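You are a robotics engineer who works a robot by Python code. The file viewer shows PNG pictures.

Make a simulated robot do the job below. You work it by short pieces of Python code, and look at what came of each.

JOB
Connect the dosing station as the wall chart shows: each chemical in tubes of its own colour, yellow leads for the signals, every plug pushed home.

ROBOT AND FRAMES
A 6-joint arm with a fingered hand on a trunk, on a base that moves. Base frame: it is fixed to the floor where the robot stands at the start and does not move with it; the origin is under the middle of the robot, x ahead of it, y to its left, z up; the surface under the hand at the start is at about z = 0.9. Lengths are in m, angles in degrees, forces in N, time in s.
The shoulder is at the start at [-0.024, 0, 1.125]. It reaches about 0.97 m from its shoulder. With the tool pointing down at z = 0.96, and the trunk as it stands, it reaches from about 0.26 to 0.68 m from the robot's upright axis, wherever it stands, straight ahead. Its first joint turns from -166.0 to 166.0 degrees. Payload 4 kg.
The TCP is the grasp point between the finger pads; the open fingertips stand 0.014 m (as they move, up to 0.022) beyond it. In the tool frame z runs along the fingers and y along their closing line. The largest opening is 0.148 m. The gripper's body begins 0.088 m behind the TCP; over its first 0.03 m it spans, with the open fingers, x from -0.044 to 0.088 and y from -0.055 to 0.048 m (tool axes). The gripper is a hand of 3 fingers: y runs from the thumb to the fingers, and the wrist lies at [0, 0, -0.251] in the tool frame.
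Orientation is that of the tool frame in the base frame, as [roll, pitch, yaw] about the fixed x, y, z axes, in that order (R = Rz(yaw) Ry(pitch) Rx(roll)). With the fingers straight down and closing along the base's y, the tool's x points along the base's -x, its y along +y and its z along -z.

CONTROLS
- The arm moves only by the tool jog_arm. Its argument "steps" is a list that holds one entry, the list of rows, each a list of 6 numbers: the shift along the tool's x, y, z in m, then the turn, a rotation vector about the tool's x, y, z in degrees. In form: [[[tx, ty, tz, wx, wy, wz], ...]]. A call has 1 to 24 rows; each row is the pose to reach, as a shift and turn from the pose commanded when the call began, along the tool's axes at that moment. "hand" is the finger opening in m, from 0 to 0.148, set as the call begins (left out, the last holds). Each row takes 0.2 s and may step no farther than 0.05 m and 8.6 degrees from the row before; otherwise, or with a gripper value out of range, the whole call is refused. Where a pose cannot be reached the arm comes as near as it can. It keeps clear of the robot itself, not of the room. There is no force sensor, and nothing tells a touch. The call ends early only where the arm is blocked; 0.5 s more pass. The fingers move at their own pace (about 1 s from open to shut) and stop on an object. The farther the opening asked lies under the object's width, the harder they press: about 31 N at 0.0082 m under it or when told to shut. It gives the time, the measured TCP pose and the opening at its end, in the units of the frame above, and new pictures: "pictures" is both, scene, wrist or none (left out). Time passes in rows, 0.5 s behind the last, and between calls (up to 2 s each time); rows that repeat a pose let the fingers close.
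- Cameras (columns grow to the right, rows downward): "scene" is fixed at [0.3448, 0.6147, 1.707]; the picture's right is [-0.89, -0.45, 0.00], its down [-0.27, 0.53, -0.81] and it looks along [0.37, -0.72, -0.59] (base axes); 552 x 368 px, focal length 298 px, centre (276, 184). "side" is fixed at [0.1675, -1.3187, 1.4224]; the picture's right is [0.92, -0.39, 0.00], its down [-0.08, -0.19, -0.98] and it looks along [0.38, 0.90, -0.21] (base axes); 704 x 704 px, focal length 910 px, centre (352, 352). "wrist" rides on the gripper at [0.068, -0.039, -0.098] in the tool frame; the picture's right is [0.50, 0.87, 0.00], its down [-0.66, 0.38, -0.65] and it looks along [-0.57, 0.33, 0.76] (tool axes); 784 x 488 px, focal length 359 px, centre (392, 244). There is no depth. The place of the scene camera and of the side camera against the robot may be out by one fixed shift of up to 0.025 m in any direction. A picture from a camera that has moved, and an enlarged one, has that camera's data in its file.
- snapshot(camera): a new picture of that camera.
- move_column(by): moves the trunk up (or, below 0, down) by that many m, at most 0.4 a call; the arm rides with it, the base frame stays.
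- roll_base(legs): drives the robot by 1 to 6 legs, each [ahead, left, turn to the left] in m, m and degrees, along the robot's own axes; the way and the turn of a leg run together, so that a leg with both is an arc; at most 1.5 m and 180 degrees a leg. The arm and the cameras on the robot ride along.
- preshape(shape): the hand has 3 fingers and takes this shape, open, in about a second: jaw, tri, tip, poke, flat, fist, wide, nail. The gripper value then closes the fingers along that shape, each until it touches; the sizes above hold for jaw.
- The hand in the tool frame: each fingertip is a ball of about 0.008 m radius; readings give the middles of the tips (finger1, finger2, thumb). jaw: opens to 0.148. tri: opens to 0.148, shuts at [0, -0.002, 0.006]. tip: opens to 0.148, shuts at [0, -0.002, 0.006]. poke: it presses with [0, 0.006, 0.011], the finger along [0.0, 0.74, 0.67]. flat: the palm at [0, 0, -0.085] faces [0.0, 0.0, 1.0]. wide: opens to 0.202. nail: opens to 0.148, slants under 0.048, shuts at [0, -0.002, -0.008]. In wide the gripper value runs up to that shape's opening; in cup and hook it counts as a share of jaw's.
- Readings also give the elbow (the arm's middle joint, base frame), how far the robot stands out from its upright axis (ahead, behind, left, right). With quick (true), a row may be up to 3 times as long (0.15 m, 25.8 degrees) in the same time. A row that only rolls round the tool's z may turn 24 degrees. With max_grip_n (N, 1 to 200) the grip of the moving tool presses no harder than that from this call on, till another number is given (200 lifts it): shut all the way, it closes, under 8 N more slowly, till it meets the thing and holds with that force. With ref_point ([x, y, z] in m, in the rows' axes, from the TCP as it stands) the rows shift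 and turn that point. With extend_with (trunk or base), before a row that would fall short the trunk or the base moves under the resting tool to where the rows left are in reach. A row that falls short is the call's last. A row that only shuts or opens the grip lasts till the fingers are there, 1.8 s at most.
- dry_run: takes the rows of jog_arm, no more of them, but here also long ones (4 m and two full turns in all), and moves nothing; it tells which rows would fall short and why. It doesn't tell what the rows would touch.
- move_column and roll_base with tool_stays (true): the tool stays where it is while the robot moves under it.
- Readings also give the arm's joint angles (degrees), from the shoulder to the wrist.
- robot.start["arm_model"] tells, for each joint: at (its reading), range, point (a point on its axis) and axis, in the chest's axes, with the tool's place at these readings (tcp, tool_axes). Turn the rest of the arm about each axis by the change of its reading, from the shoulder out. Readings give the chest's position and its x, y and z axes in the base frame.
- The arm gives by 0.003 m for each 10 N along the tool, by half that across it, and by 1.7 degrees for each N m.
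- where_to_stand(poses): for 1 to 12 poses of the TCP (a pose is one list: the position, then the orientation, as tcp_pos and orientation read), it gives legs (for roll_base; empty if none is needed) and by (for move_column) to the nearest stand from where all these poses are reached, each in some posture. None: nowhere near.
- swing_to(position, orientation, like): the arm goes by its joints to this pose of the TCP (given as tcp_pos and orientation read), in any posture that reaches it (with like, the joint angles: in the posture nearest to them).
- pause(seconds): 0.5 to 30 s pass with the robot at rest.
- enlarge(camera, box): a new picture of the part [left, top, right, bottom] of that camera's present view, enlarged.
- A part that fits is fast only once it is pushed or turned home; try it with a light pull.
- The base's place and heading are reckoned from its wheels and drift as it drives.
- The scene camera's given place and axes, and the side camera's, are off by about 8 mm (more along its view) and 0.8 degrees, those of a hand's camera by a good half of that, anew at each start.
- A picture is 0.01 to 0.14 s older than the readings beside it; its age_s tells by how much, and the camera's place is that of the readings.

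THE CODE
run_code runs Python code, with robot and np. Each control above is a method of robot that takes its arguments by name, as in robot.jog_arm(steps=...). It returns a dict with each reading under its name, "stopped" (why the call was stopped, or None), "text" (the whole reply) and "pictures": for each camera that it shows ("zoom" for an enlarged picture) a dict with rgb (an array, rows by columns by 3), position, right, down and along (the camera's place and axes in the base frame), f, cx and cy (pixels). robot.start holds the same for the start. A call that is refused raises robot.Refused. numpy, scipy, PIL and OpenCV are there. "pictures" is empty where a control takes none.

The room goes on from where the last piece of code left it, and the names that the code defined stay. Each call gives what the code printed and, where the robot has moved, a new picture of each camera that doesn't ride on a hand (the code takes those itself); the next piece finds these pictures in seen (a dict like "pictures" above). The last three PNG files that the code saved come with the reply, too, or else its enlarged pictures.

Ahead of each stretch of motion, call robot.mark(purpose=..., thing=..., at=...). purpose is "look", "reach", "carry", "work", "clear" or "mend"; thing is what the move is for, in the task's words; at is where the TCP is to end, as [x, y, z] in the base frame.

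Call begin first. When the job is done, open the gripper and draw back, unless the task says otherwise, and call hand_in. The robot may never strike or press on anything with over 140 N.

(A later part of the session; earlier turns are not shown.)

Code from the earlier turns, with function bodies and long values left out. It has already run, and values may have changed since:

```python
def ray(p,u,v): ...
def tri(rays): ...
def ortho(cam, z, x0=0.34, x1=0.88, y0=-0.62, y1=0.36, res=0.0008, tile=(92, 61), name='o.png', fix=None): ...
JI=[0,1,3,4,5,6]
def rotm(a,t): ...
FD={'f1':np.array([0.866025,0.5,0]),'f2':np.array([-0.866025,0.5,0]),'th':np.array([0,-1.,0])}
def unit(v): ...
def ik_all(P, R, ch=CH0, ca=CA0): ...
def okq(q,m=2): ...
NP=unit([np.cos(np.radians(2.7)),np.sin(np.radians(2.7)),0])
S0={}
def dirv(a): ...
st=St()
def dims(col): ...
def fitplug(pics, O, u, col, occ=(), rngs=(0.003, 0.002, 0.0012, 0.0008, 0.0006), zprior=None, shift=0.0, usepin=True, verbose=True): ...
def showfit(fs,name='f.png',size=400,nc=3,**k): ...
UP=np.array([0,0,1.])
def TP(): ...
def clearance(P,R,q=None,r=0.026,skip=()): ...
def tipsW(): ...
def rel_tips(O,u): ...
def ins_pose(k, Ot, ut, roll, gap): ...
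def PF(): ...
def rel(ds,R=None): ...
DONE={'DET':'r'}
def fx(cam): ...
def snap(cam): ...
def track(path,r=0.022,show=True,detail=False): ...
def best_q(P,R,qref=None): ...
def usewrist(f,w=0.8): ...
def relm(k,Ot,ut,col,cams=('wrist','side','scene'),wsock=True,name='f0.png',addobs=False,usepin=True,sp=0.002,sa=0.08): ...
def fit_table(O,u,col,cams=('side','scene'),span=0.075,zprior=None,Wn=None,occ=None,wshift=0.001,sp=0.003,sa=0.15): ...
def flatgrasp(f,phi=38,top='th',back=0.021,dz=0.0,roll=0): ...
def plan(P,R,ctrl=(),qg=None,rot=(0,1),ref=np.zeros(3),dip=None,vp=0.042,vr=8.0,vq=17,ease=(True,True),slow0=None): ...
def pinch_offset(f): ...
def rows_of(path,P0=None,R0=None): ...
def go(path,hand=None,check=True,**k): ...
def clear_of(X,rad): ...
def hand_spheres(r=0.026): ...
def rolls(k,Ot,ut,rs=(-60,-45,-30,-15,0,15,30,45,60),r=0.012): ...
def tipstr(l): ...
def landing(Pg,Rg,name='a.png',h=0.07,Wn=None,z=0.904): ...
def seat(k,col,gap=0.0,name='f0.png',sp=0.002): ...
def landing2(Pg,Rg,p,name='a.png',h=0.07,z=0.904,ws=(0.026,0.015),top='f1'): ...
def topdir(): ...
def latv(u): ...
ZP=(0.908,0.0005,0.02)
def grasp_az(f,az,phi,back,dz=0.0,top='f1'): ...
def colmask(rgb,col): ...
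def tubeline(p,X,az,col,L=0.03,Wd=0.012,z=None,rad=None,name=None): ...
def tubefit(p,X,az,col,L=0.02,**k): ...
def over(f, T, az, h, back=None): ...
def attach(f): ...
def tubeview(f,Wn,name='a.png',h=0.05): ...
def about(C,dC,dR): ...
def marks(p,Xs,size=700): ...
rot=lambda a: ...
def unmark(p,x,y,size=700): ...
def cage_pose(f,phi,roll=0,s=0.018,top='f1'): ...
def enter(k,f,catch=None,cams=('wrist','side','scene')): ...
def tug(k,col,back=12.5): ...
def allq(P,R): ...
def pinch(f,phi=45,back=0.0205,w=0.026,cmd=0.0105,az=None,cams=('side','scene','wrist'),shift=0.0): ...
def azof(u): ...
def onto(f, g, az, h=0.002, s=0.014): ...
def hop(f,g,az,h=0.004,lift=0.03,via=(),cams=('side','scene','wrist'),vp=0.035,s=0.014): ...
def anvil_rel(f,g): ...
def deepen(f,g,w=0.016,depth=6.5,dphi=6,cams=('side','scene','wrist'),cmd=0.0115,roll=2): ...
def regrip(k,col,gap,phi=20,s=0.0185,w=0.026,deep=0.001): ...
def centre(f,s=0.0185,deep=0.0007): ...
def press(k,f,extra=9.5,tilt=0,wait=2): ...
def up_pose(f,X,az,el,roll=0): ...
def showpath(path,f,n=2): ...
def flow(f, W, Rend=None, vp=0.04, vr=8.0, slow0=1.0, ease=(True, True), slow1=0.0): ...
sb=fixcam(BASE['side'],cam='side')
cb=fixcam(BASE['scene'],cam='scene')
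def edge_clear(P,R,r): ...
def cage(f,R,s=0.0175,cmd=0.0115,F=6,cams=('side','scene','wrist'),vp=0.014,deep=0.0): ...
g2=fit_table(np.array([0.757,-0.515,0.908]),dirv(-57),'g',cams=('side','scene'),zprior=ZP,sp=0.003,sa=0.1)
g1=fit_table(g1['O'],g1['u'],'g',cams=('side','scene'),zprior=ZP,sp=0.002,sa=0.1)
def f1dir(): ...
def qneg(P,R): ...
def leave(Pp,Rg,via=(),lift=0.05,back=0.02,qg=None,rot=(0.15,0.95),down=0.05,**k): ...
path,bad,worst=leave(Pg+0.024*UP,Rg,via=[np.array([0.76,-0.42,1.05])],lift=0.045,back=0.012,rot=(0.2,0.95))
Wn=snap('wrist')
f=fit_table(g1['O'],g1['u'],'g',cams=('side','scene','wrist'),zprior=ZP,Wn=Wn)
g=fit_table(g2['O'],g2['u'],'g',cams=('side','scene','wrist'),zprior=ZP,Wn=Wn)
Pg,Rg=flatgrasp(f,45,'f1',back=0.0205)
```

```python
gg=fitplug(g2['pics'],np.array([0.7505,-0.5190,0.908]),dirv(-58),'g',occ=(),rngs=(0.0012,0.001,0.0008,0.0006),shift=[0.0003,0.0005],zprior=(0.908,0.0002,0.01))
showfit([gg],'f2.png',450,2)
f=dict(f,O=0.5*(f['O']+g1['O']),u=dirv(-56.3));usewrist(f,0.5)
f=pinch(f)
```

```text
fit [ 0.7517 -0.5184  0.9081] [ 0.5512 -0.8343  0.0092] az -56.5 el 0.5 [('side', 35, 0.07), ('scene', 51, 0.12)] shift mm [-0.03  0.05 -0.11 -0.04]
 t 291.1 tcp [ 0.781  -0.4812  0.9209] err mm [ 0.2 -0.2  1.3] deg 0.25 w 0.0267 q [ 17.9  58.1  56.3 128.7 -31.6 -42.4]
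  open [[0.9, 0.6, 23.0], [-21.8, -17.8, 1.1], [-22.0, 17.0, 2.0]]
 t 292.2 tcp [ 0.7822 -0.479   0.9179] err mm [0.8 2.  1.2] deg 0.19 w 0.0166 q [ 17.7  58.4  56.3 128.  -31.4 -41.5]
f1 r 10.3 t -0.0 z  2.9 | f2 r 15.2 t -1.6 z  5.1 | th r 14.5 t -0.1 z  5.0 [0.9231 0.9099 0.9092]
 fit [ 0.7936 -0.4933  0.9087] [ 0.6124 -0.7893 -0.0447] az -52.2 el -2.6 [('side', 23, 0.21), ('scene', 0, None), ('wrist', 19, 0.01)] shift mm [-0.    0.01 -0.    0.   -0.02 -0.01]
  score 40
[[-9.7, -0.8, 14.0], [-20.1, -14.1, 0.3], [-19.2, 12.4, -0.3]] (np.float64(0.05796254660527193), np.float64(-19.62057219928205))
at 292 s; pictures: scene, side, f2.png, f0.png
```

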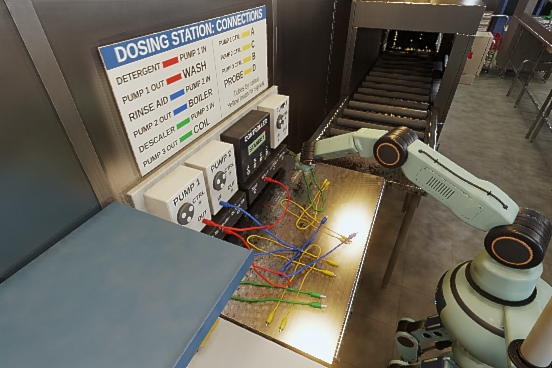

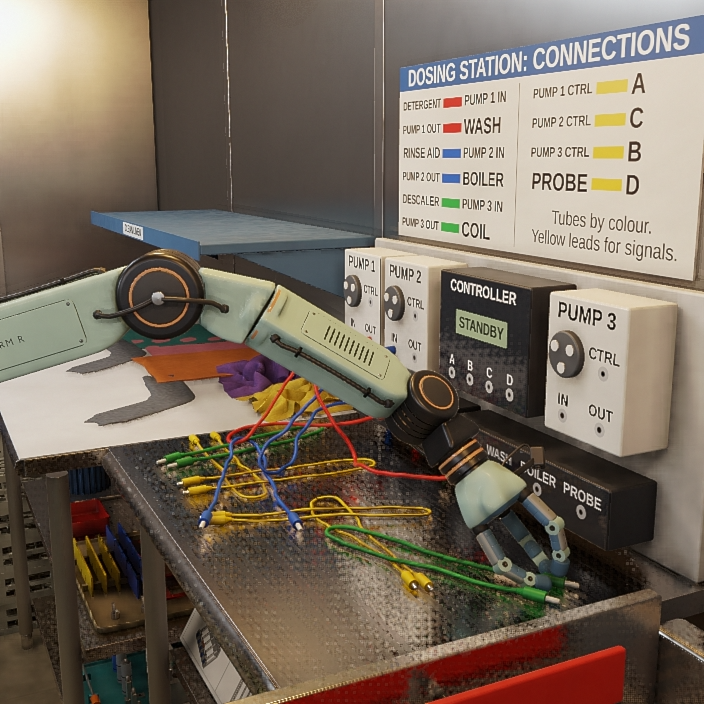

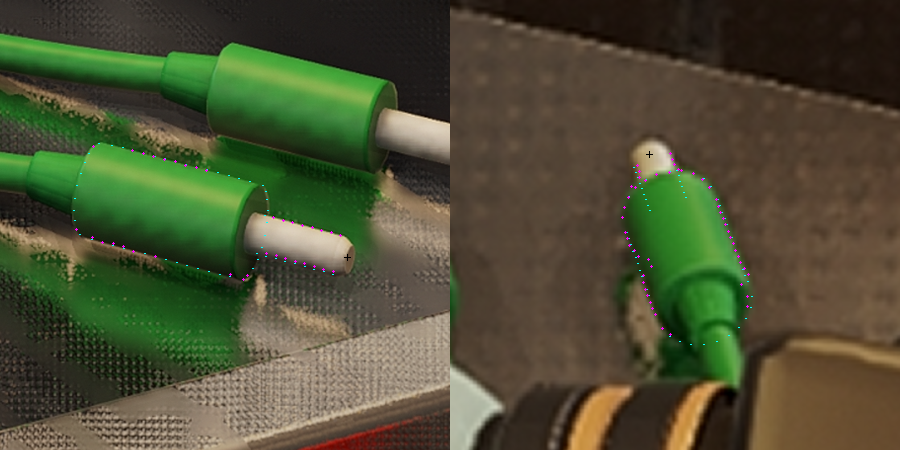

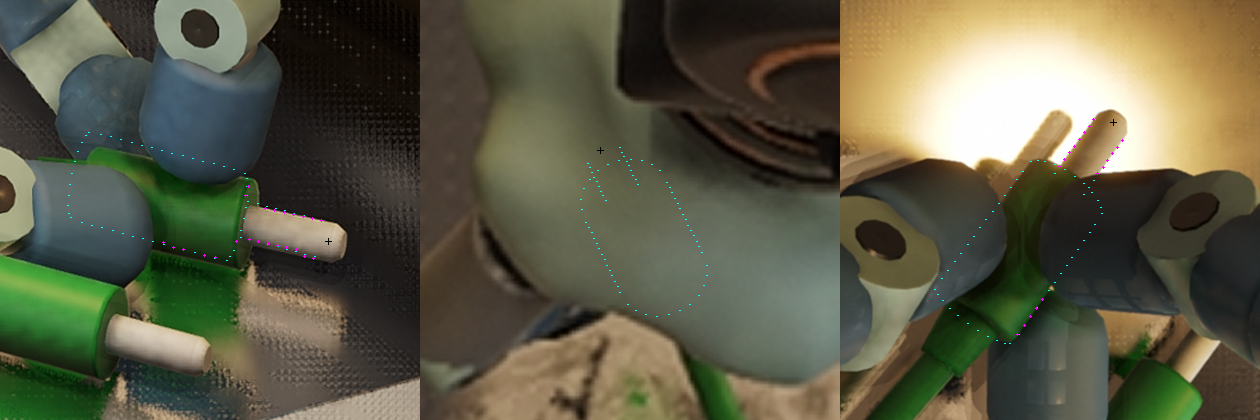

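```python
g=gg
f=attach(dict(f,O=np.array([0.7938,-0.4952,0.908]),u=dirv(-54.5)));print(rel_tips(f['O'],f['u']))
robot.mark(purpose='carry',thing='green tube plug: rest it on its twin for a deeper grip',at=list(map(float,onto(f,g,azof(g['u']))[0])))
f=hop(f,g,azof(g['u']),lift=0.04,cams=('side','wrist'))
```

```text
[[-10.7, -0.3, 15.1], [-21.1, -14.0, 1.9], [-21.3, 12.5, 1.2]]
 rows 4 q end [ 21.  53.  65. 124. -29. -38.] min|J6| 29 bad [] clear {'table': (0.0136, 'f2tip', 0), 'panel': (0.0216, 'cam', 0)}
 t 293.4 tcp [ 0.7429 -0.5088  0.9349] err mm [-1.7 -1.  -1.9] deg 0.67 w 0.0149 q [ 20.8  52.9  64.9 124.9 -29.2 -37.9]
f1 r 11.8 t  0.4 z  4.7 | f2 r 17.3 t -0.2 z  5.8 | th r 16.7 t  0.9 z  5.8 [0.9398 0.9248 0.9254]
 fit [ 0.7532 -0.5261  0.9237] [ 0.5075 -0.8612  0.0279] az -59.5 el 1.6 [('side', 32, 0.05), ('wrist', 18, 0.02)] shift mm [-0.02 -0.01 -0.   -0.  ]
 in hand [0.0054 0.0035 0.0221] [0.623  0.3779 0.6849] phi 46.8 tips [[-8.1, -0.2, 16.3], [-21.8, -15.1, 1.7], [-21.6, 14.9, 2.3]] score 44
(np.float64(1.9778137289589883), np.float64(-21.724525862173508)) anvil rel [-14.4  -1.9   0.3  -2.9]
at 294 s; pictures: scene, side, f1.png
```

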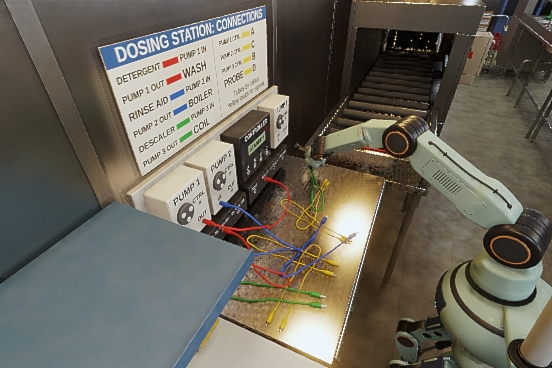

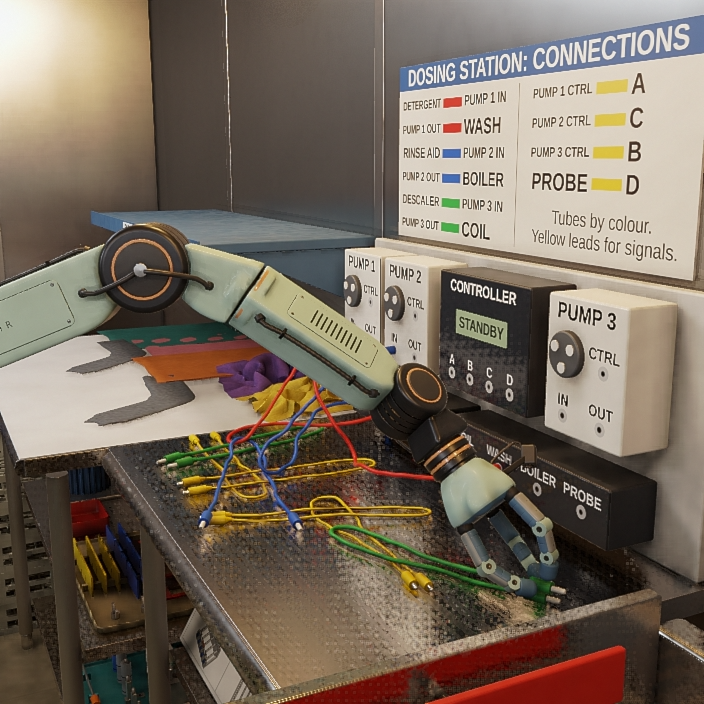

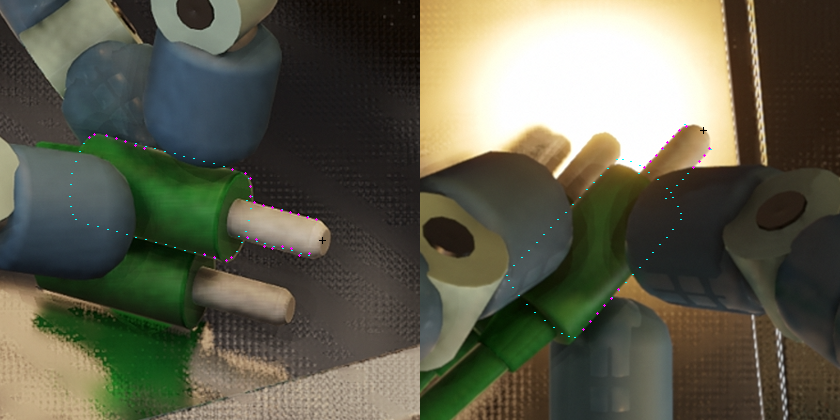

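```python
f=deepen(f,g,depth=7.8,dphi=17,cams=('side','wrist','scene'),roll=0)
```

```text
f1 r 14.0 t  0.1 z  5.2 | f2 r 17.3 t -0.2 z  5.8 | th r 16.7 t  0.9 z  5.8 0.0155 294.8
f1 r 14.0 t  0.1 z  5.2 | f2 r 13.8 t  0.3 z  4.7 | th r 13.8 t -0.1 z  4.6 0.0152 295.9 [0.9348 0.9164 0.9164]
 fit [ 0.7541 -0.5258  0.9227] [ 0.4531 -0.8913 -0.017 ] az -63.1 el -1.0 [('side', 29, 0.09), ('wrist', 21, 0.08), ('scene', 0, None)] shift mm [-0.71  0.31  0.05 -0.13  0.    0.  ]
 in hand [0.0066 0.0057 0.0209] [0.3519 0.2933 0.8889] phi 27.3 tips [[-11.6, 0.8, 12.0], [-20.7, -11.8, -6.6], [-22.5, 11.8, -6.6]] score 43
(np.float64(-6.602064572174852), np.float64(-21.618039182073794)) anvil rel [-13.9   0.4   0.2  -6.5]
at 296 s; pictures: scene, side, f1.png
```

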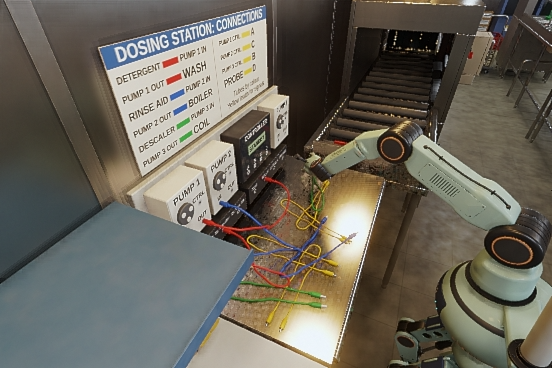

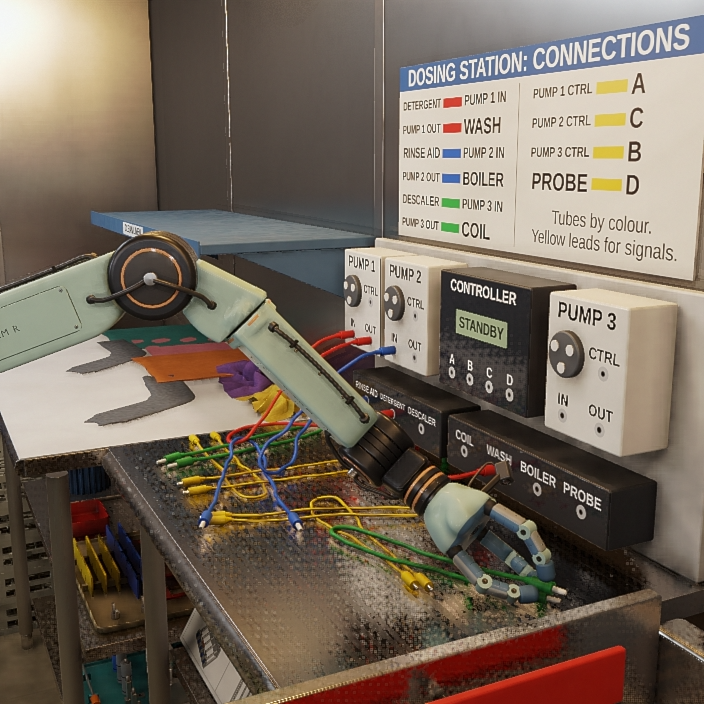

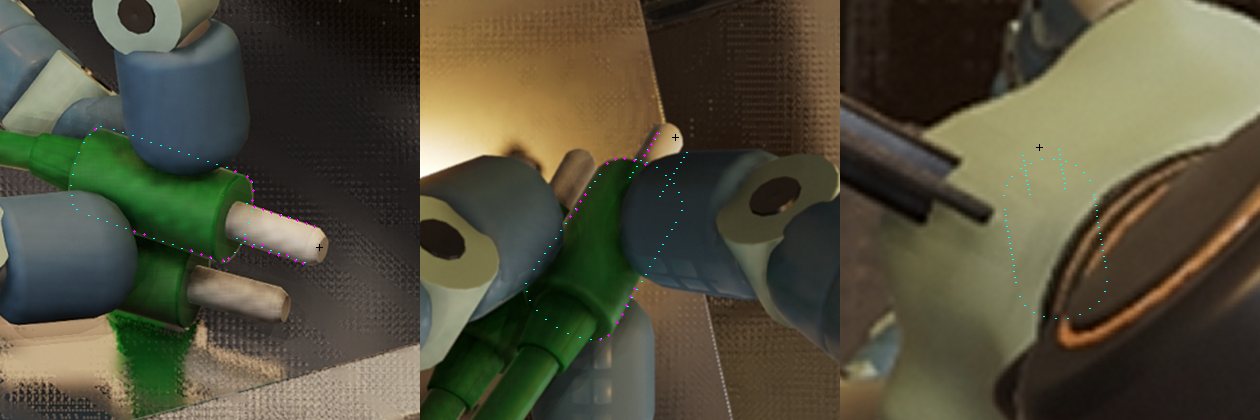

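```python
def dens(pl,n=30):
    pl=np.array(pl,float);return np.concatenate([np.linspace(a,b,n,endpoint=False) for a,b in zip(pl,pl[1:])]+[pl[-1:]])
def curve3(pa,la,pb,lb):
    B=dens(lb);out=[]
    for uv in la:
        ra=ray(pa,*uv);c=[tri([ra,ray(pb,*b)]) for b in B];e=np.array([x[1][0] for x in c])
        idx=[i for i in range(len(e)) if e[i]<0.003 and e[i]<=e[max(0,i-1)] and e[i]<=e[min(len(e)-1,i+1)]]
        print(uv,[np.round(c[i][0],3).tolist() for i in idx])
curve3(cb,[(228,226),(243,228),(262,229),(277,222),(286,210),(289,195),(280,184)],sb,[(368,341),(330,350),(315,372),(318,395),(335,425),(352,450),(357,465),(385,473),(445,478),(495,468)])
k='DESC';st.target=k
rolls(k,f['Ot'],f['ut'],rs=(-30,-15,0,15))
for ro in (-30,-15,0,15):
    P,R=ins_pose(k,f['Ot'],f['ut'],ro,0);print(ro,allq(P,R))
```

```text
(228, 226) [[0.756, 0.13, 1.076], [0.894, -0.032, 0.871]]
(243, 228) [[0.721, 0.106, 1.062], [0.827, -0.037, 0.886]]
(262, 229) [[0.69, 0.05, 1.022], [0.748, -0.044, 0.91]]
(277, 222) [[0.704, -0.079, 0.935]]
(286, 210) [[0.663, -0.065, 1.02], [0.696, -0.137, 0.95]]
(289, 195) [[0.65, -0.059, 1.094], [0.719, -0.21, 0.96]]
(280, 184) [[0.685, -0.065, 1.121], [0.78, -0.253, 0.964]]
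now [ 17.6  54.8  74.5  75.8 -35.6  11.5]
-30 [ -2  45  92 -26 -33  99] {'panel': (0.0023, 'f1tip')}
-15 [ -5  43  92 -10 -27  73] {'panel': (0.0023, 'f1tip'), 'tubeP2I': (0.0169, 'cam')}
0 [ -8  43  92  12 -26  41] {'panel': (0.0023, 'f1tip'), 'tubeP2I': (0.0017, 'cam')}
15 [-11  44  91  32 -29  11] {'panel': (0.0023, 'f1tip'), 'tubeP2I': (0.0173, 'cam')}
-30 [[-2, 45, 92, 154, 33, -81], [-2, 45, 92, -26, -33, 99]]
-15 [[-5, 43, 92, -10, -27, 73]]
0 [[-8, 43, 92, 12, -26, 41]]
15 [[-11, 44, 91, 32, -29, 11]]
at 296 s; pictures: none, as the robot has not moved
```

```python
P,R=ins_pose(k,f['Ot'],f['ut'],-20,0.027);qg=qneg(P,R);print(P,qg)
path=plan(P,R,ctrl=[st.P+0.15*UP,np.array([0.72,-0.32,1.14]),np.array([0.72,-0.10,1.12]),P-0.035*NP+0.04*UP-0.01*TP()],qg=qg,rot=(0.1,0.85),slow0=0.8)
qs,bad,worst=track(path,r=0.014);showpath(path,f)
assert not bad and all(v[0]>0.005 for v in worst.values())
robot.mark(purpose='carry',thing='green tube plug to DESCALER',at=list(map(float,ins_pose(k,f['Ot'],f['ut'],-20,0)[0])))
go(path);print(tipstr(st.r))
f=relm(k,f['Ot'],f['ut'],'g',sp=0.003,sa=0.2);print(pinch_offset(f))
```

```text
[ 0.7888 -0.0392  0.9671] [ -4.3035  41.0226   0.      98.5736 -14.1752 -32.1512  80.3059]
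 rows 17 q end [ -4.  41.  99. -14. -32.  80.] min|J6| 32 bad [] clear {'table': (0.0172, 'thtip', 0), 'panel': (0.0284, 'f1tip', 16)}
0 [ 0.7438 -0.5053  0.9357] [ 18.  54.  75.  76. -36.  12.] az -63 el -1 f1 up 0.89
2 [ 0.7417 -0.4865  0.9952] [ 17.  46.  81.  74. -36.  13.] az -61 el 1 f1 up 0.90
4 [ 0.7365 -0.4264  1.0524] [ 14.  36.  94.  60. -35.  24.] az -52 el 4 f1 up 0.92
6 [ 0.7324 -0.3486  1.0829] [ 10.  28. 103.  46. -34.  34.] az -42 el 6 f1 up 0.93
8 [ 0.7313 -0.2654  1.0921] [  5.  24. 110.  32. -34.  45.] az -31 el 6 f1 up 0.93
10 [ 0.735  -0.1823  1.0818] [  1.  23. 113.  18. -33.  56.] az -19 el 5 f1 up 0.93
12 [ 0.7464 -0.106   1.0498] [ -2.  27. 111.   1. -33.  69.] az -7 el 3 f1 up 0.91
14 [ 0.7698 -0.0523  0.9968] [ -3.  36. 104. -14. -32.  80.] az 2 el 0 f1 up 0.88
16 [ 0.7888 -0.0392  0.9671] [ -4.  41.  99. -14. -32.  80.] az 3 el 0 f1 up 0.88
 t 299.7 tcp [ 0.787  -0.0398  0.9676] err mm [-1.8 -0.6  0.5] deg 0.4 w 0.0145 q [ -4.1  40.8  98.9 -15.  -32.4  81.1]
f1 r 12.8 t  1.4 z  3.8 | f2 r 14.3 t -0.0 z  4.6 | th r 13.9 t  0.0 z  5.6
 sock DESC off mm [0.36 1.09]
 fit [ 0.809  -0.0346  0.9633] [ 0.9836  0.1749 -0.045 ] az 10.1 el -2.6 [('wrist', 31, 0.04), ('side', 31, 0.1), ('scene', 33, 0.11)] shift mm [ 0.06 -0.07 -0.04  0.09  0.06 -0.07]
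 front face rel mm [-29.15   3.16  -2.05] pin tip [-13.29   5.16  -2.77] yaw 7.2 pitch -2.6 phi 23.0 tips [[-14.3, -5.0, 13.0], [-21.7, -11.8, -7.5], [-19.9, 12.2, -2.7]] score 99
(np.float64(-4.834080300474971), np.float64(-20.80651952162189))
at 300 s; pictures: scene, side, f0.png
```

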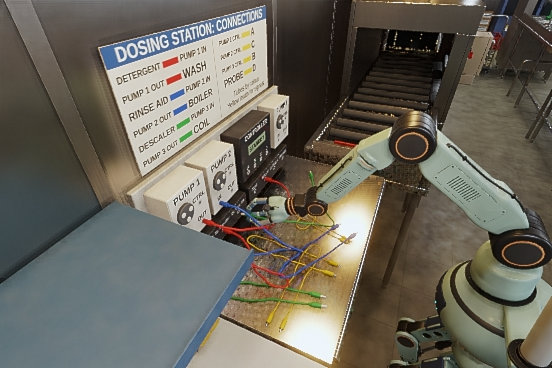

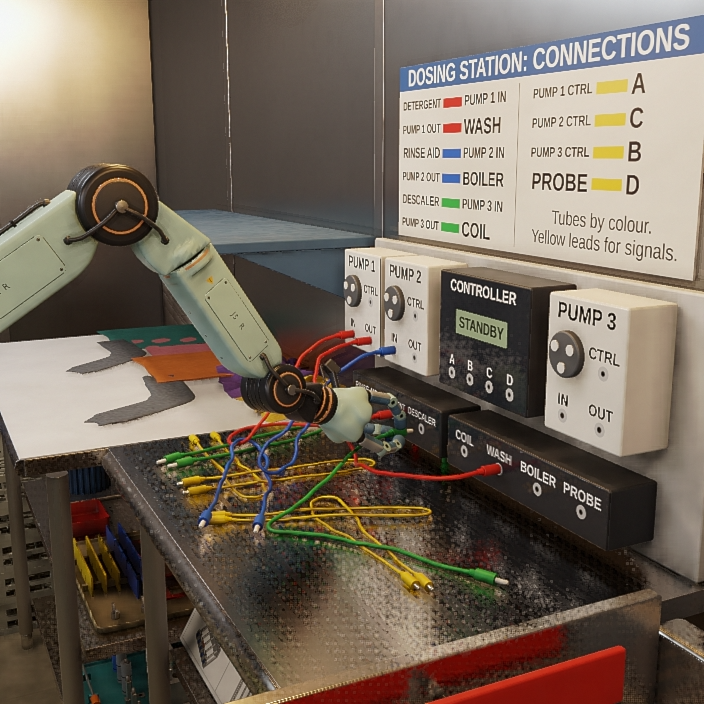

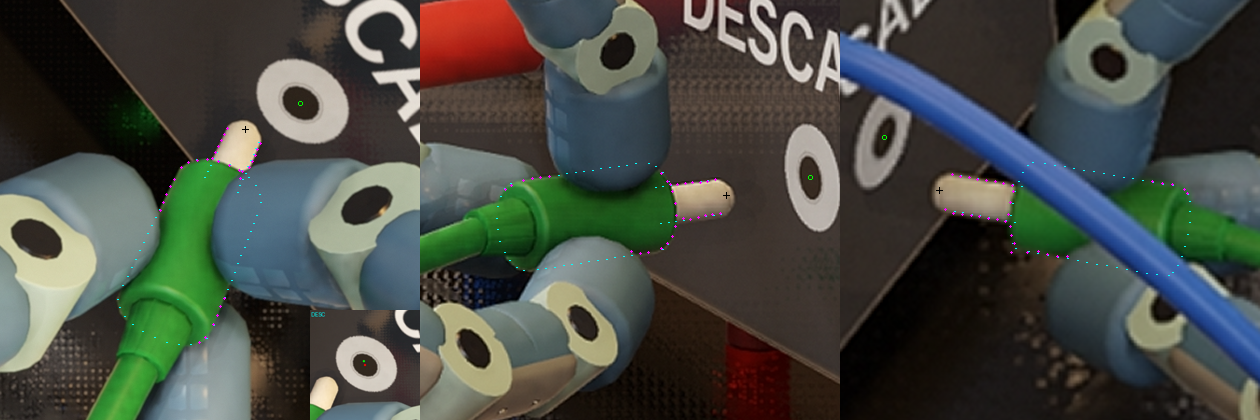

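```python
def aligned(k,f,gap,frac=1.0,spin=0):
    ax=np.cross(f['u'],NP);dR=rotm(ax,frac*np.arcsin(np.linalg.norm(ax))) if np.linalg.norm(ax)>1e-6 else np.eye(3);R=rotm(NP,np.radians(spin))@dR@st.R
    Lp=dims(f['col'])['Lp'];tip=f['Ot']+Lp*f['ut']
    return S0[k]+(Lp-gap)*NP-R@tip,R
def enter(k,f,catch=None,cams=('wrist','side','scene'),spin=0,tol=2.5,minscore=18):
    col=f['col'];Lp=dims(col)['Lp'];catch=catch if catch is not None else 0.0055
    for it in range(3):
        P,R=aligned(k,f,Lp+0.0035,spin=spin if it==0 else 0)
        go(plan(P,R,vp=0.01,vr=6,ease=(False,False)))
        f=relm(k,f['Ot'],f['ut'],col,cams=cams,sp=0.002,sa=0.1);print(tipstr(st.r),pinch_offset(f))
        ang=np.degrees(np.arccos(f['u']@NP))
        if f['score']<minscore: return f
        if ang<5 and np.linalg.norm(f['tip'][1:])<tol: break
    else: return f
    go([aligned(k,f,g) for g in (Lp+0.002,Lp-0.001,(Lp+catch)/2-0.0005,catch)])
    f=relm(k,f['Ot'],f['ut'],col,cams=cams,wsock=False,usepin=False,name='f1.png');print(tipstr(st.r),pinch_offset(f));return f
robot.mark(purpose='work',thing='green tube plug into DESCALER',at=list(map(float,aligned(k,f,0.0)[0])))
f=enter(k,f,0.005,spin=10)
```

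```text
t 301.5 tcp [ 0.7959 -0.0401  0.9692] err mm [-0.2  0.1  0.8] deg 0.21 w 0.0145 q [ -5.2  42.5  98.4  -7.1 -36.8  86.6]
 sock DESC off mm [0.61 0.43]
 fit [ 0.818  -0.0363  0.9655] [ 0.9942  0.107  -0.0098] az 6.1 el -0.6 [('wrist', 27, 0.13), ('side', 33, 0.05), ('scene', 31, 0.1)] shift mm [ 0.07 -0.1  -0.07  0.08  0.12 -0.01]
 front face rel mm [-20.2    1.05   0.19] pin tip [-4.23  1.97  0.03] yaw 3.3 pitch -0.6 phi 21.5 tips [[-14.4, -7.2, 12.5], [-21.7, -10.0, -9.0], [-18.8, 12.7, -0.1]] score 96
f1 r 12.8 t  1.4 z  3.8 | f2 r 14.3 t -0.0 z  4.6 | th r 13.9 t  0.0 z  5.6 (np.float64(-4.6064668989739594), np.float64(-20.231870581721513))
 t 305.6 tcp [ 0.8106 -0.0389  0.9698] err mm [-0.3  0.2  1.1] deg 0.49 w 0.0144 q [ -6.7  43.8  95.1   0.6 -34.8  81.9]
 fit [ 0.8273 -0.0356  0.9666] [ 0.9789  0.2004 -0.0407] az 11.6 el -2.3 [('wrist', 9, 0.05), ('side', 8, 0.11), ('scene', 6, 0.17)] shift mm [-0.31  0.33  0.01  0.   -0.04 -0.04]
 front face rel mm [-10.96   1.26   1.22] pin tip [4.84 3.68 0.57] yaw 8.7 pitch -2.3 phi 19.9 tips [[-10.1, -4.5, 10.7], [-16.8, -6.7, -8.6], [-12.3, 11.6, -0.3]] score 27
f1 r 10.9 t -0.4 z  4.2 | f2 r 12.2 t  0.7 z  4.5 | th r 12.0 t -0.1 z  4.5 (np.float64(-5.066218684488683), np.float64(-14.549734207397444))
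at 306 s; pictures: scene, side, f0.png, f1.png
```

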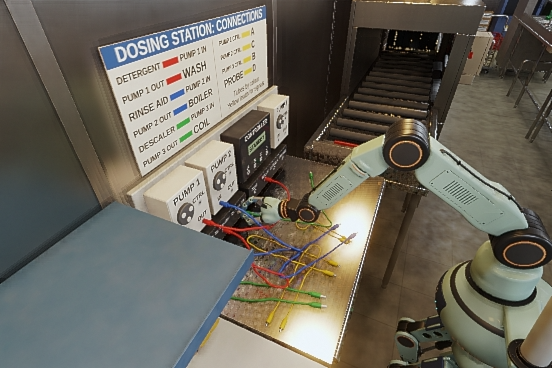

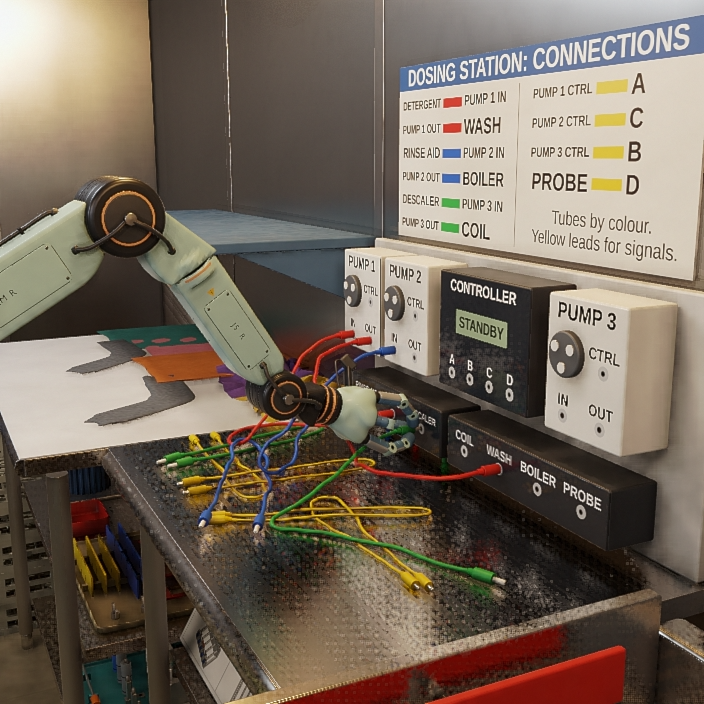

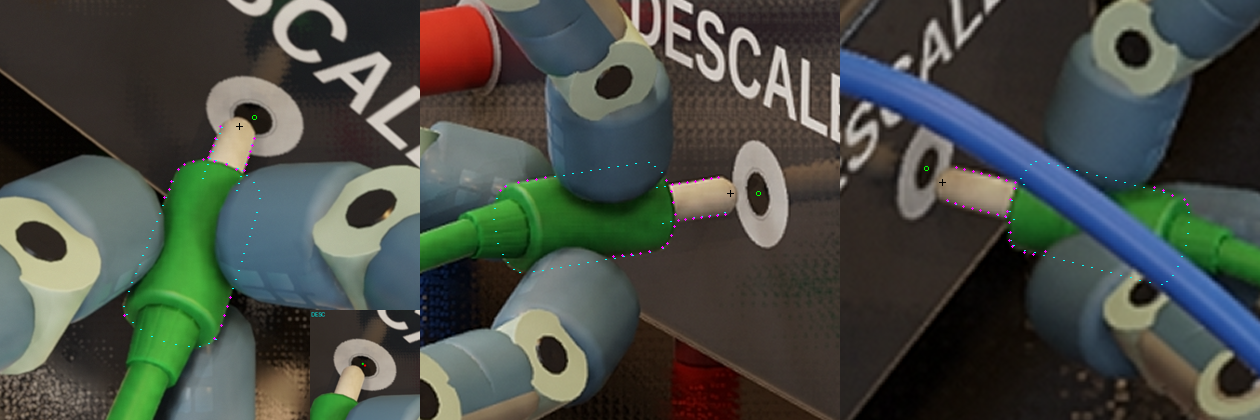

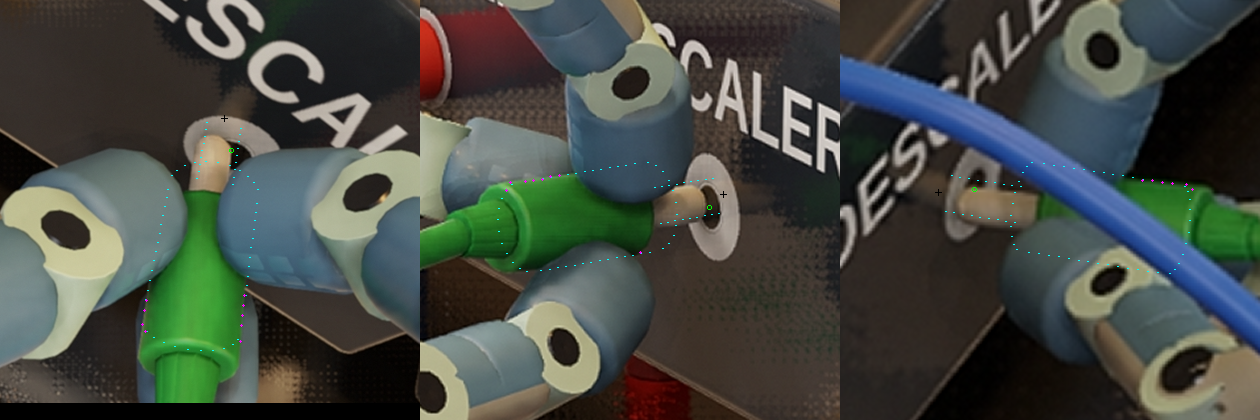

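```python
robot.mark(purpose='mend',thing='green tube plug at DESCALER',at=list(map(float,st.P-0.003*NP)))
O=S0[k]-0.016*NP+0.002*TP();u=dirv(12)
f=relm(k,st.R.T@(O-st.P),st.R.T@u,'g',wsock=False,sp=0.002,sa=0.12,name='f1.png')
go(rel([(-1.8,-0.7,0),(-3.2,-1.5,0)]))
f=relm(k,f['Ot'],f['ut'],'g',sp=0.002,sa=0.12);print(tipstr(st.r),pinch_offset(f))
```

```text
fit [ 0.8225 -0.0362  0.9663] [ 0.9737  0.2163 -0.072 ] az 12.5 el -4.1 [('wrist', 31, 0.06), ('side', 27, 0.07), ('scene', 26, 0.1)] shift mm [-0.24 -0.38 -0.02 -0.01  0.07 -0.08]
 front face rel mm [-15.73   0.92   0.98] pin tip [ 0.    3.59 -0.17] yaw 9.6 pitch -4.1 phi 18.4 tips [[-5.8, -4.8, 11.0], [-11.9, -6.8, -8.5], [-7.4, 11.4, -0.1]] score 82
 t 306.3 tcp [ 0.8078 -0.0394  0.9685] err mm [ 0.3  1.2 -1.3] deg 0.06 w 0.0144 q [ -6.6  43.7  95.7   0.4 -35.3  82. ]
 sock DESC off mm [0.06 0.31]
 fit [ 0.8206 -0.0372  0.9652] [ 0.9727  0.217  -0.082 ] az 12.6 el -4.7 [('wrist', 30, 0.05), ('side', 27, 0.13), ('scene', 25, 0.09)] shift mm [ 0.19 -0.13 -0.14  0.08  0.04  0.29]
 front face rel mm [-17.66   0.02  -0.12] pin tip [-1.94  2.71 -1.43] yaw 9.7 pitch -4.7 phi 17.9 tips [[-6.7, -4.1, 10.7], [-12.3, -6.4, -9.6], [-8.2, 12.1, -0.4]] score 78
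f1 r 10.9 t -0.4 z  4.2 | f2 r 12.8 t  0.8 z  5.0 | th r 12.0 t -0.1 z  4.5 (np.float64(-5.688073329579069), np.float64(-10.272258442790454))
at 307 s; pictures: scene, side, f1.png, f0.png
```

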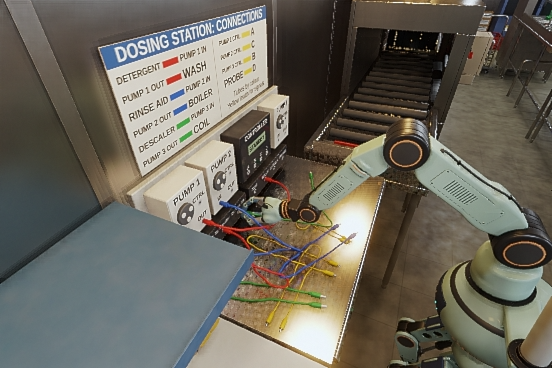

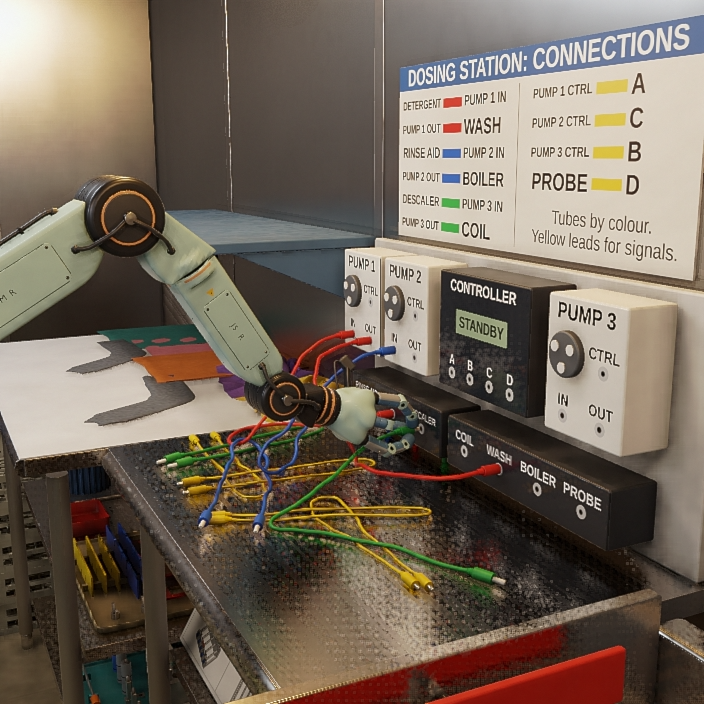

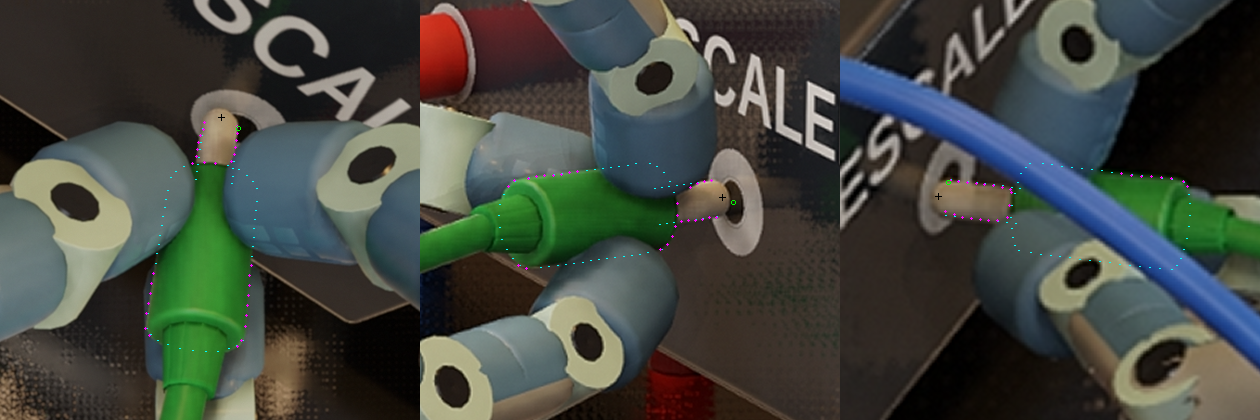

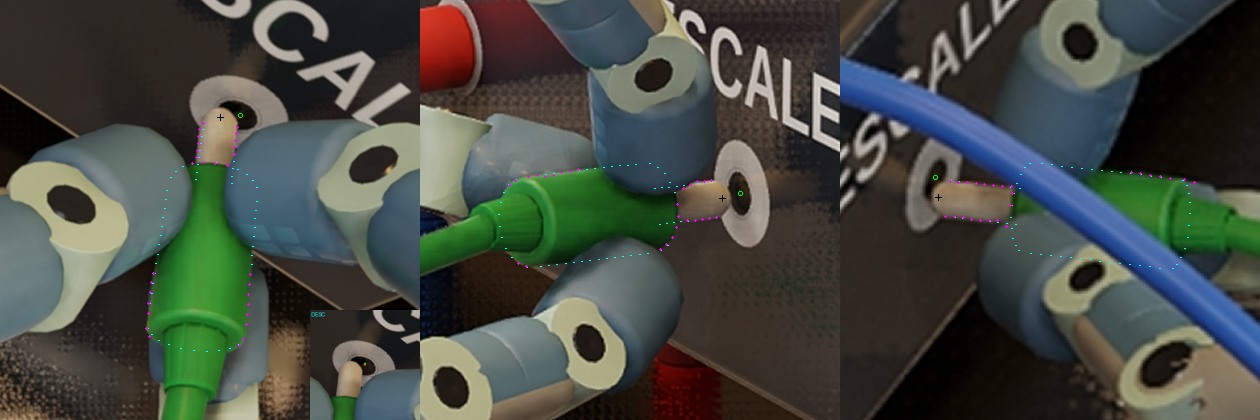

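```python
P,R=aligned(k,f,0.016+0.002,frac=0.7);print(clearance(P,R,None,0.012))
go(plan(P,R,vp=0.01,vr=4,ease=(False,False)))
f=relm(k,f['Ot'],f['ut'],'g',sp=0.002,sa=0.12);print(tipstr(st.r),pinch_offset(f))
```

```text
{'panel': (0.0128, 'f1tip'), 'tubeP2I': (0.0226, 'cam')}
 t 309.9 tcp [ 0.8073 -0.0392  0.969 ] err mm [ 0.2 -0.5  0.7] deg 0.27 w 0.015 q [ -9.7  45.1  96.   14.9 -41.2  73.5]
 sock DESC off mm [-1.02 -0.36]
 fit [ 0.8207 -0.0396  0.9667] [ 0.9947  0.0979 -0.031 ] az 5.6 el -1.8 [('wrist', 32, 0.05), ('side', 35, 0.07), ('scene', 25, 0.44)] shift mm [ 0.08 -0.14 -0.12  0.11  0.09 -0.07]
 front face rel mm [-17.71  -2.45   1.33] pin tip [-1.73 -1.68  0.83] yaw 2.7 pitch -1.8 phi 17.5 tips [[-5.7, -3.4, 11.8], [-12.8, -8.2, -11.4], [-6.8, 14.4, -1.1]] score 85
f1 r 12.5 t -0.7 z  5.0 | f2 r 15.8 t -0.5 z  5.2 | th r 13.4 t  0.2 z  5.9 (np.float64(-6.836784212770263), np.float64(-9.808787408824495))
at 311 s; pictures: scene, side, f0.png
```

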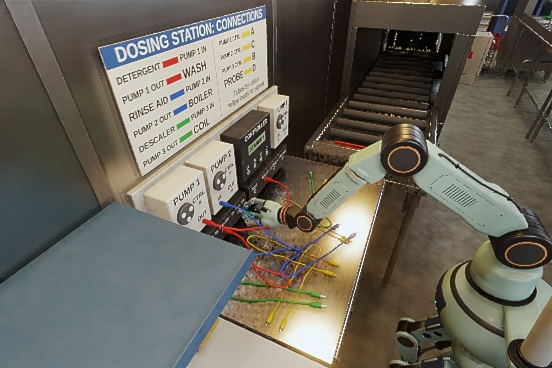

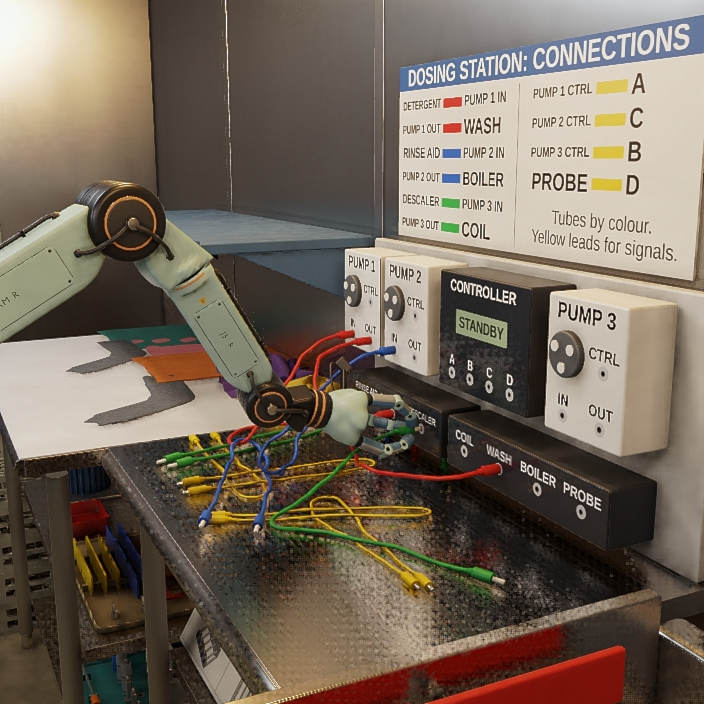

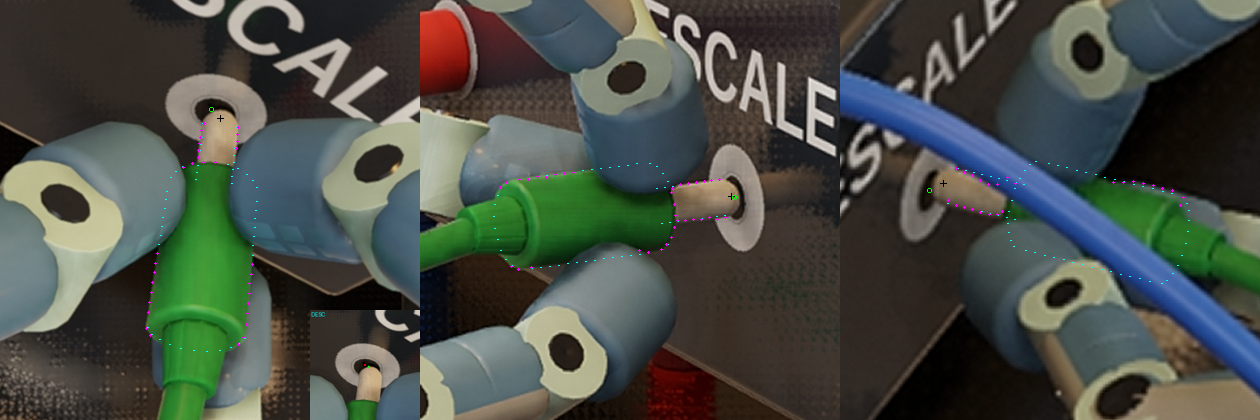

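```python
t=f['tip'];go(rel([(0.2,-t[1],-t[2]),(0.6,-t[1],-t[2]),(2.5,-t[1],-t[2]),(4.3,-t[1],-t[2])]))
f=relm(k,f['Ot'],f['ut'],'g',sp=0.002,sa=0.1,wsock=False);print(tipstr(st.r),pinch_offset(f))
```

```text
t 313.9 tcp [ 0.811  -0.0379  0.9677] err mm [-0.6 -0.6 -0.5] deg 0.11 w 0.015 q [ -9.8  45.6  95.1  15.3 -40.9  73.2]
 fit [ 0.8244 -0.0373  0.9654] [ 0.9969  0.0762 -0.0187] az 4.4 el -1.1 [('wrist', 33, 0.04), ('side', 36, 0.08), ('scene', 31, 0.13)] shift mm [-0.1  -0.37  0.   -0.01  0.11  0.04]
 front face rel mm [-13.88  -0.27   0.02] pin tip [ 2.11  0.15 -0.27] yaw 1.5 pitch -1.1 phi 17.9 tips [[-5.6, -4.6, 11.9], [-13.0, -9.6, -11.2], [-7.2, 13.2, -1.0]] score 95
f1 r 12.5 t -0.7 z  5.0 | f2 r 15.8 t -0.5 z  5.2 | th r 13.4 t  0.2 z  5.9 (np.float64(-6.375685628833033), np.float64(-10.109199616669807))
at 314 s; pictures: scene, side, f0.png
```

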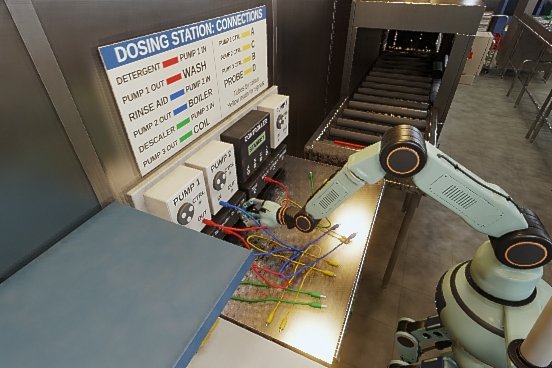

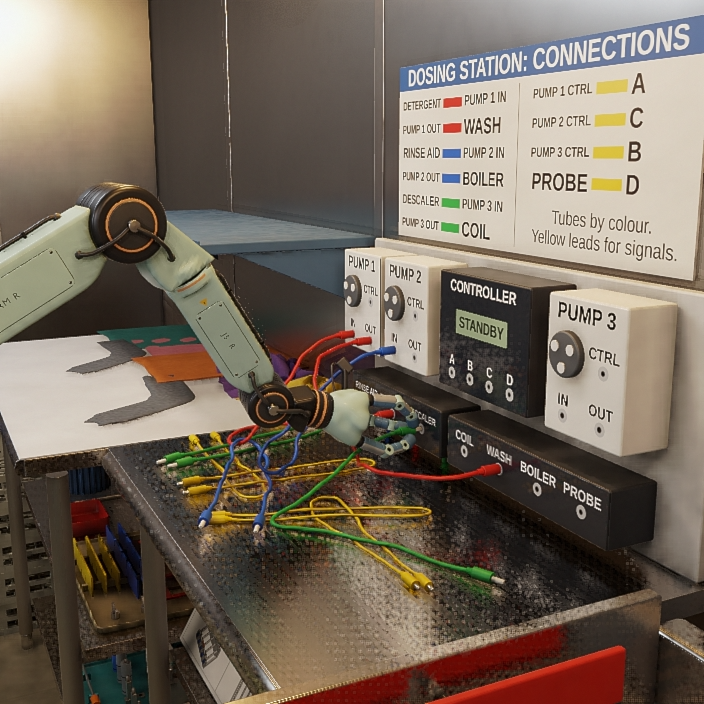

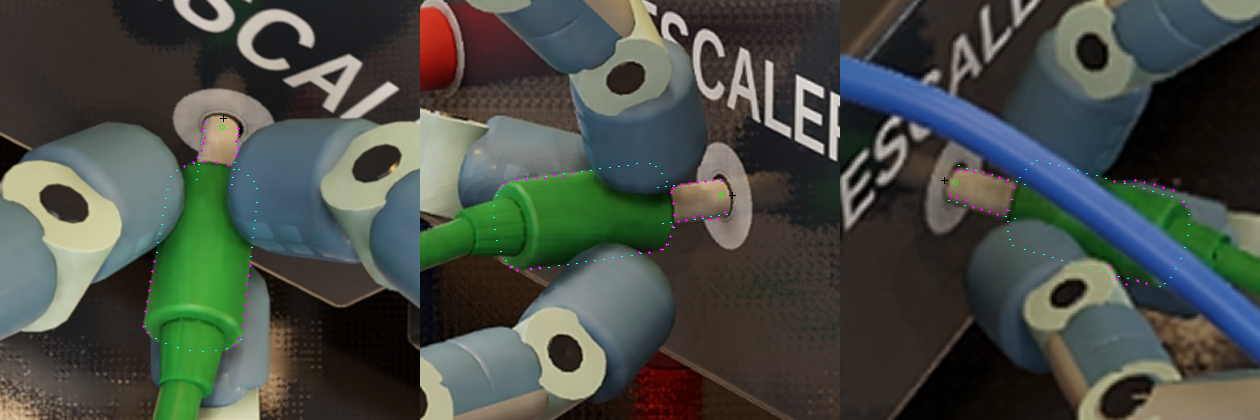

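```python
robot.mark(purpose='work',thing='green tube plug into DESCALER',at=list(map(float,st.P+0.004*NP)))
go(rel([(3.5,0.3,0),(6.5,0.3,0),(8,0.3,0)]))
f=seat(k,'g',0.007);gap=-f['rel'][0]*1e-3
if gap<0.008:
    C=tipsW().mean(0);d=f['O']-0.0185*NP-C
    go([(st.P+a*d,st.R) for a in (0,0.3,0.7,1)],hand=0.023,max_grip_n=15)
    f=seat(k,'g',gap);print(tipstr(st.r))
```

```text
t 315.3 tcp [ 0.8181 -0.0378  0.969 ] err mm [-0.9 -0.6  1.3] deg 0.03 w 0.0141 q [ -9.7  46.2  93.4  15.6 -39.8  72.8]
 fit [ 0.8308 -0.0378  0.9662] [ 0.9977  0.0667 -0.0097] az 3.8 el -0.6 [('wrist', 24, 0.02), ('side', 18, 0.08), ('scene', 17, 0.48)] shift mm [ 0.08  0.1   0.01 -0.04  0.05  0.09]
 front face rel mm [-7.57 -1.13  0.88] pin tip [ 8.43 -0.87  0.72] yaw 1.0 pitch -0.6 phi 18.2 tips [[-5.7, -4.2, 12.8], [-11.5, -7.8, -9.8], [-6.6, 13.7, -0.5]] score 67
 t 317.1 tcp [ 0.81   -0.0382  0.9676] err mm [ 2.5  0.7 -0.5] deg 0.05 w 0.024 q [ -9.8  45.5  95.4  15.2 -41.1  73.3]
 fit [ 0.8313 -0.0375  0.9649] [0.9928 0.1017 0.0636] az 5.8 el 3.6 [('wrist', 43, 0.03), ('side', 32, 0.03), ('scene', 23, 0.23)] shift mm [-0.13 -0.08 -0.04 -0.01 -0.03 -0.11]
 front face rel mm [-7.05 -0.82 -0.44] pin tip [8.9  0.01 0.58] yaw 3.0 pitch 3.6 phi 22.7 tips [[-10.0, -7.7, 18.5], [-22.2, -10.5, -12.8], [-15.2, 20.0, -0.5]] score 120
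f1 r 19.6 t  0.5 z  5.7 | f2 r 19.7 t -0.1 z  6.4 | th r 19.2 t -0.3 z  5.2
at 317 s; pictures: scene, side, f0.png
```

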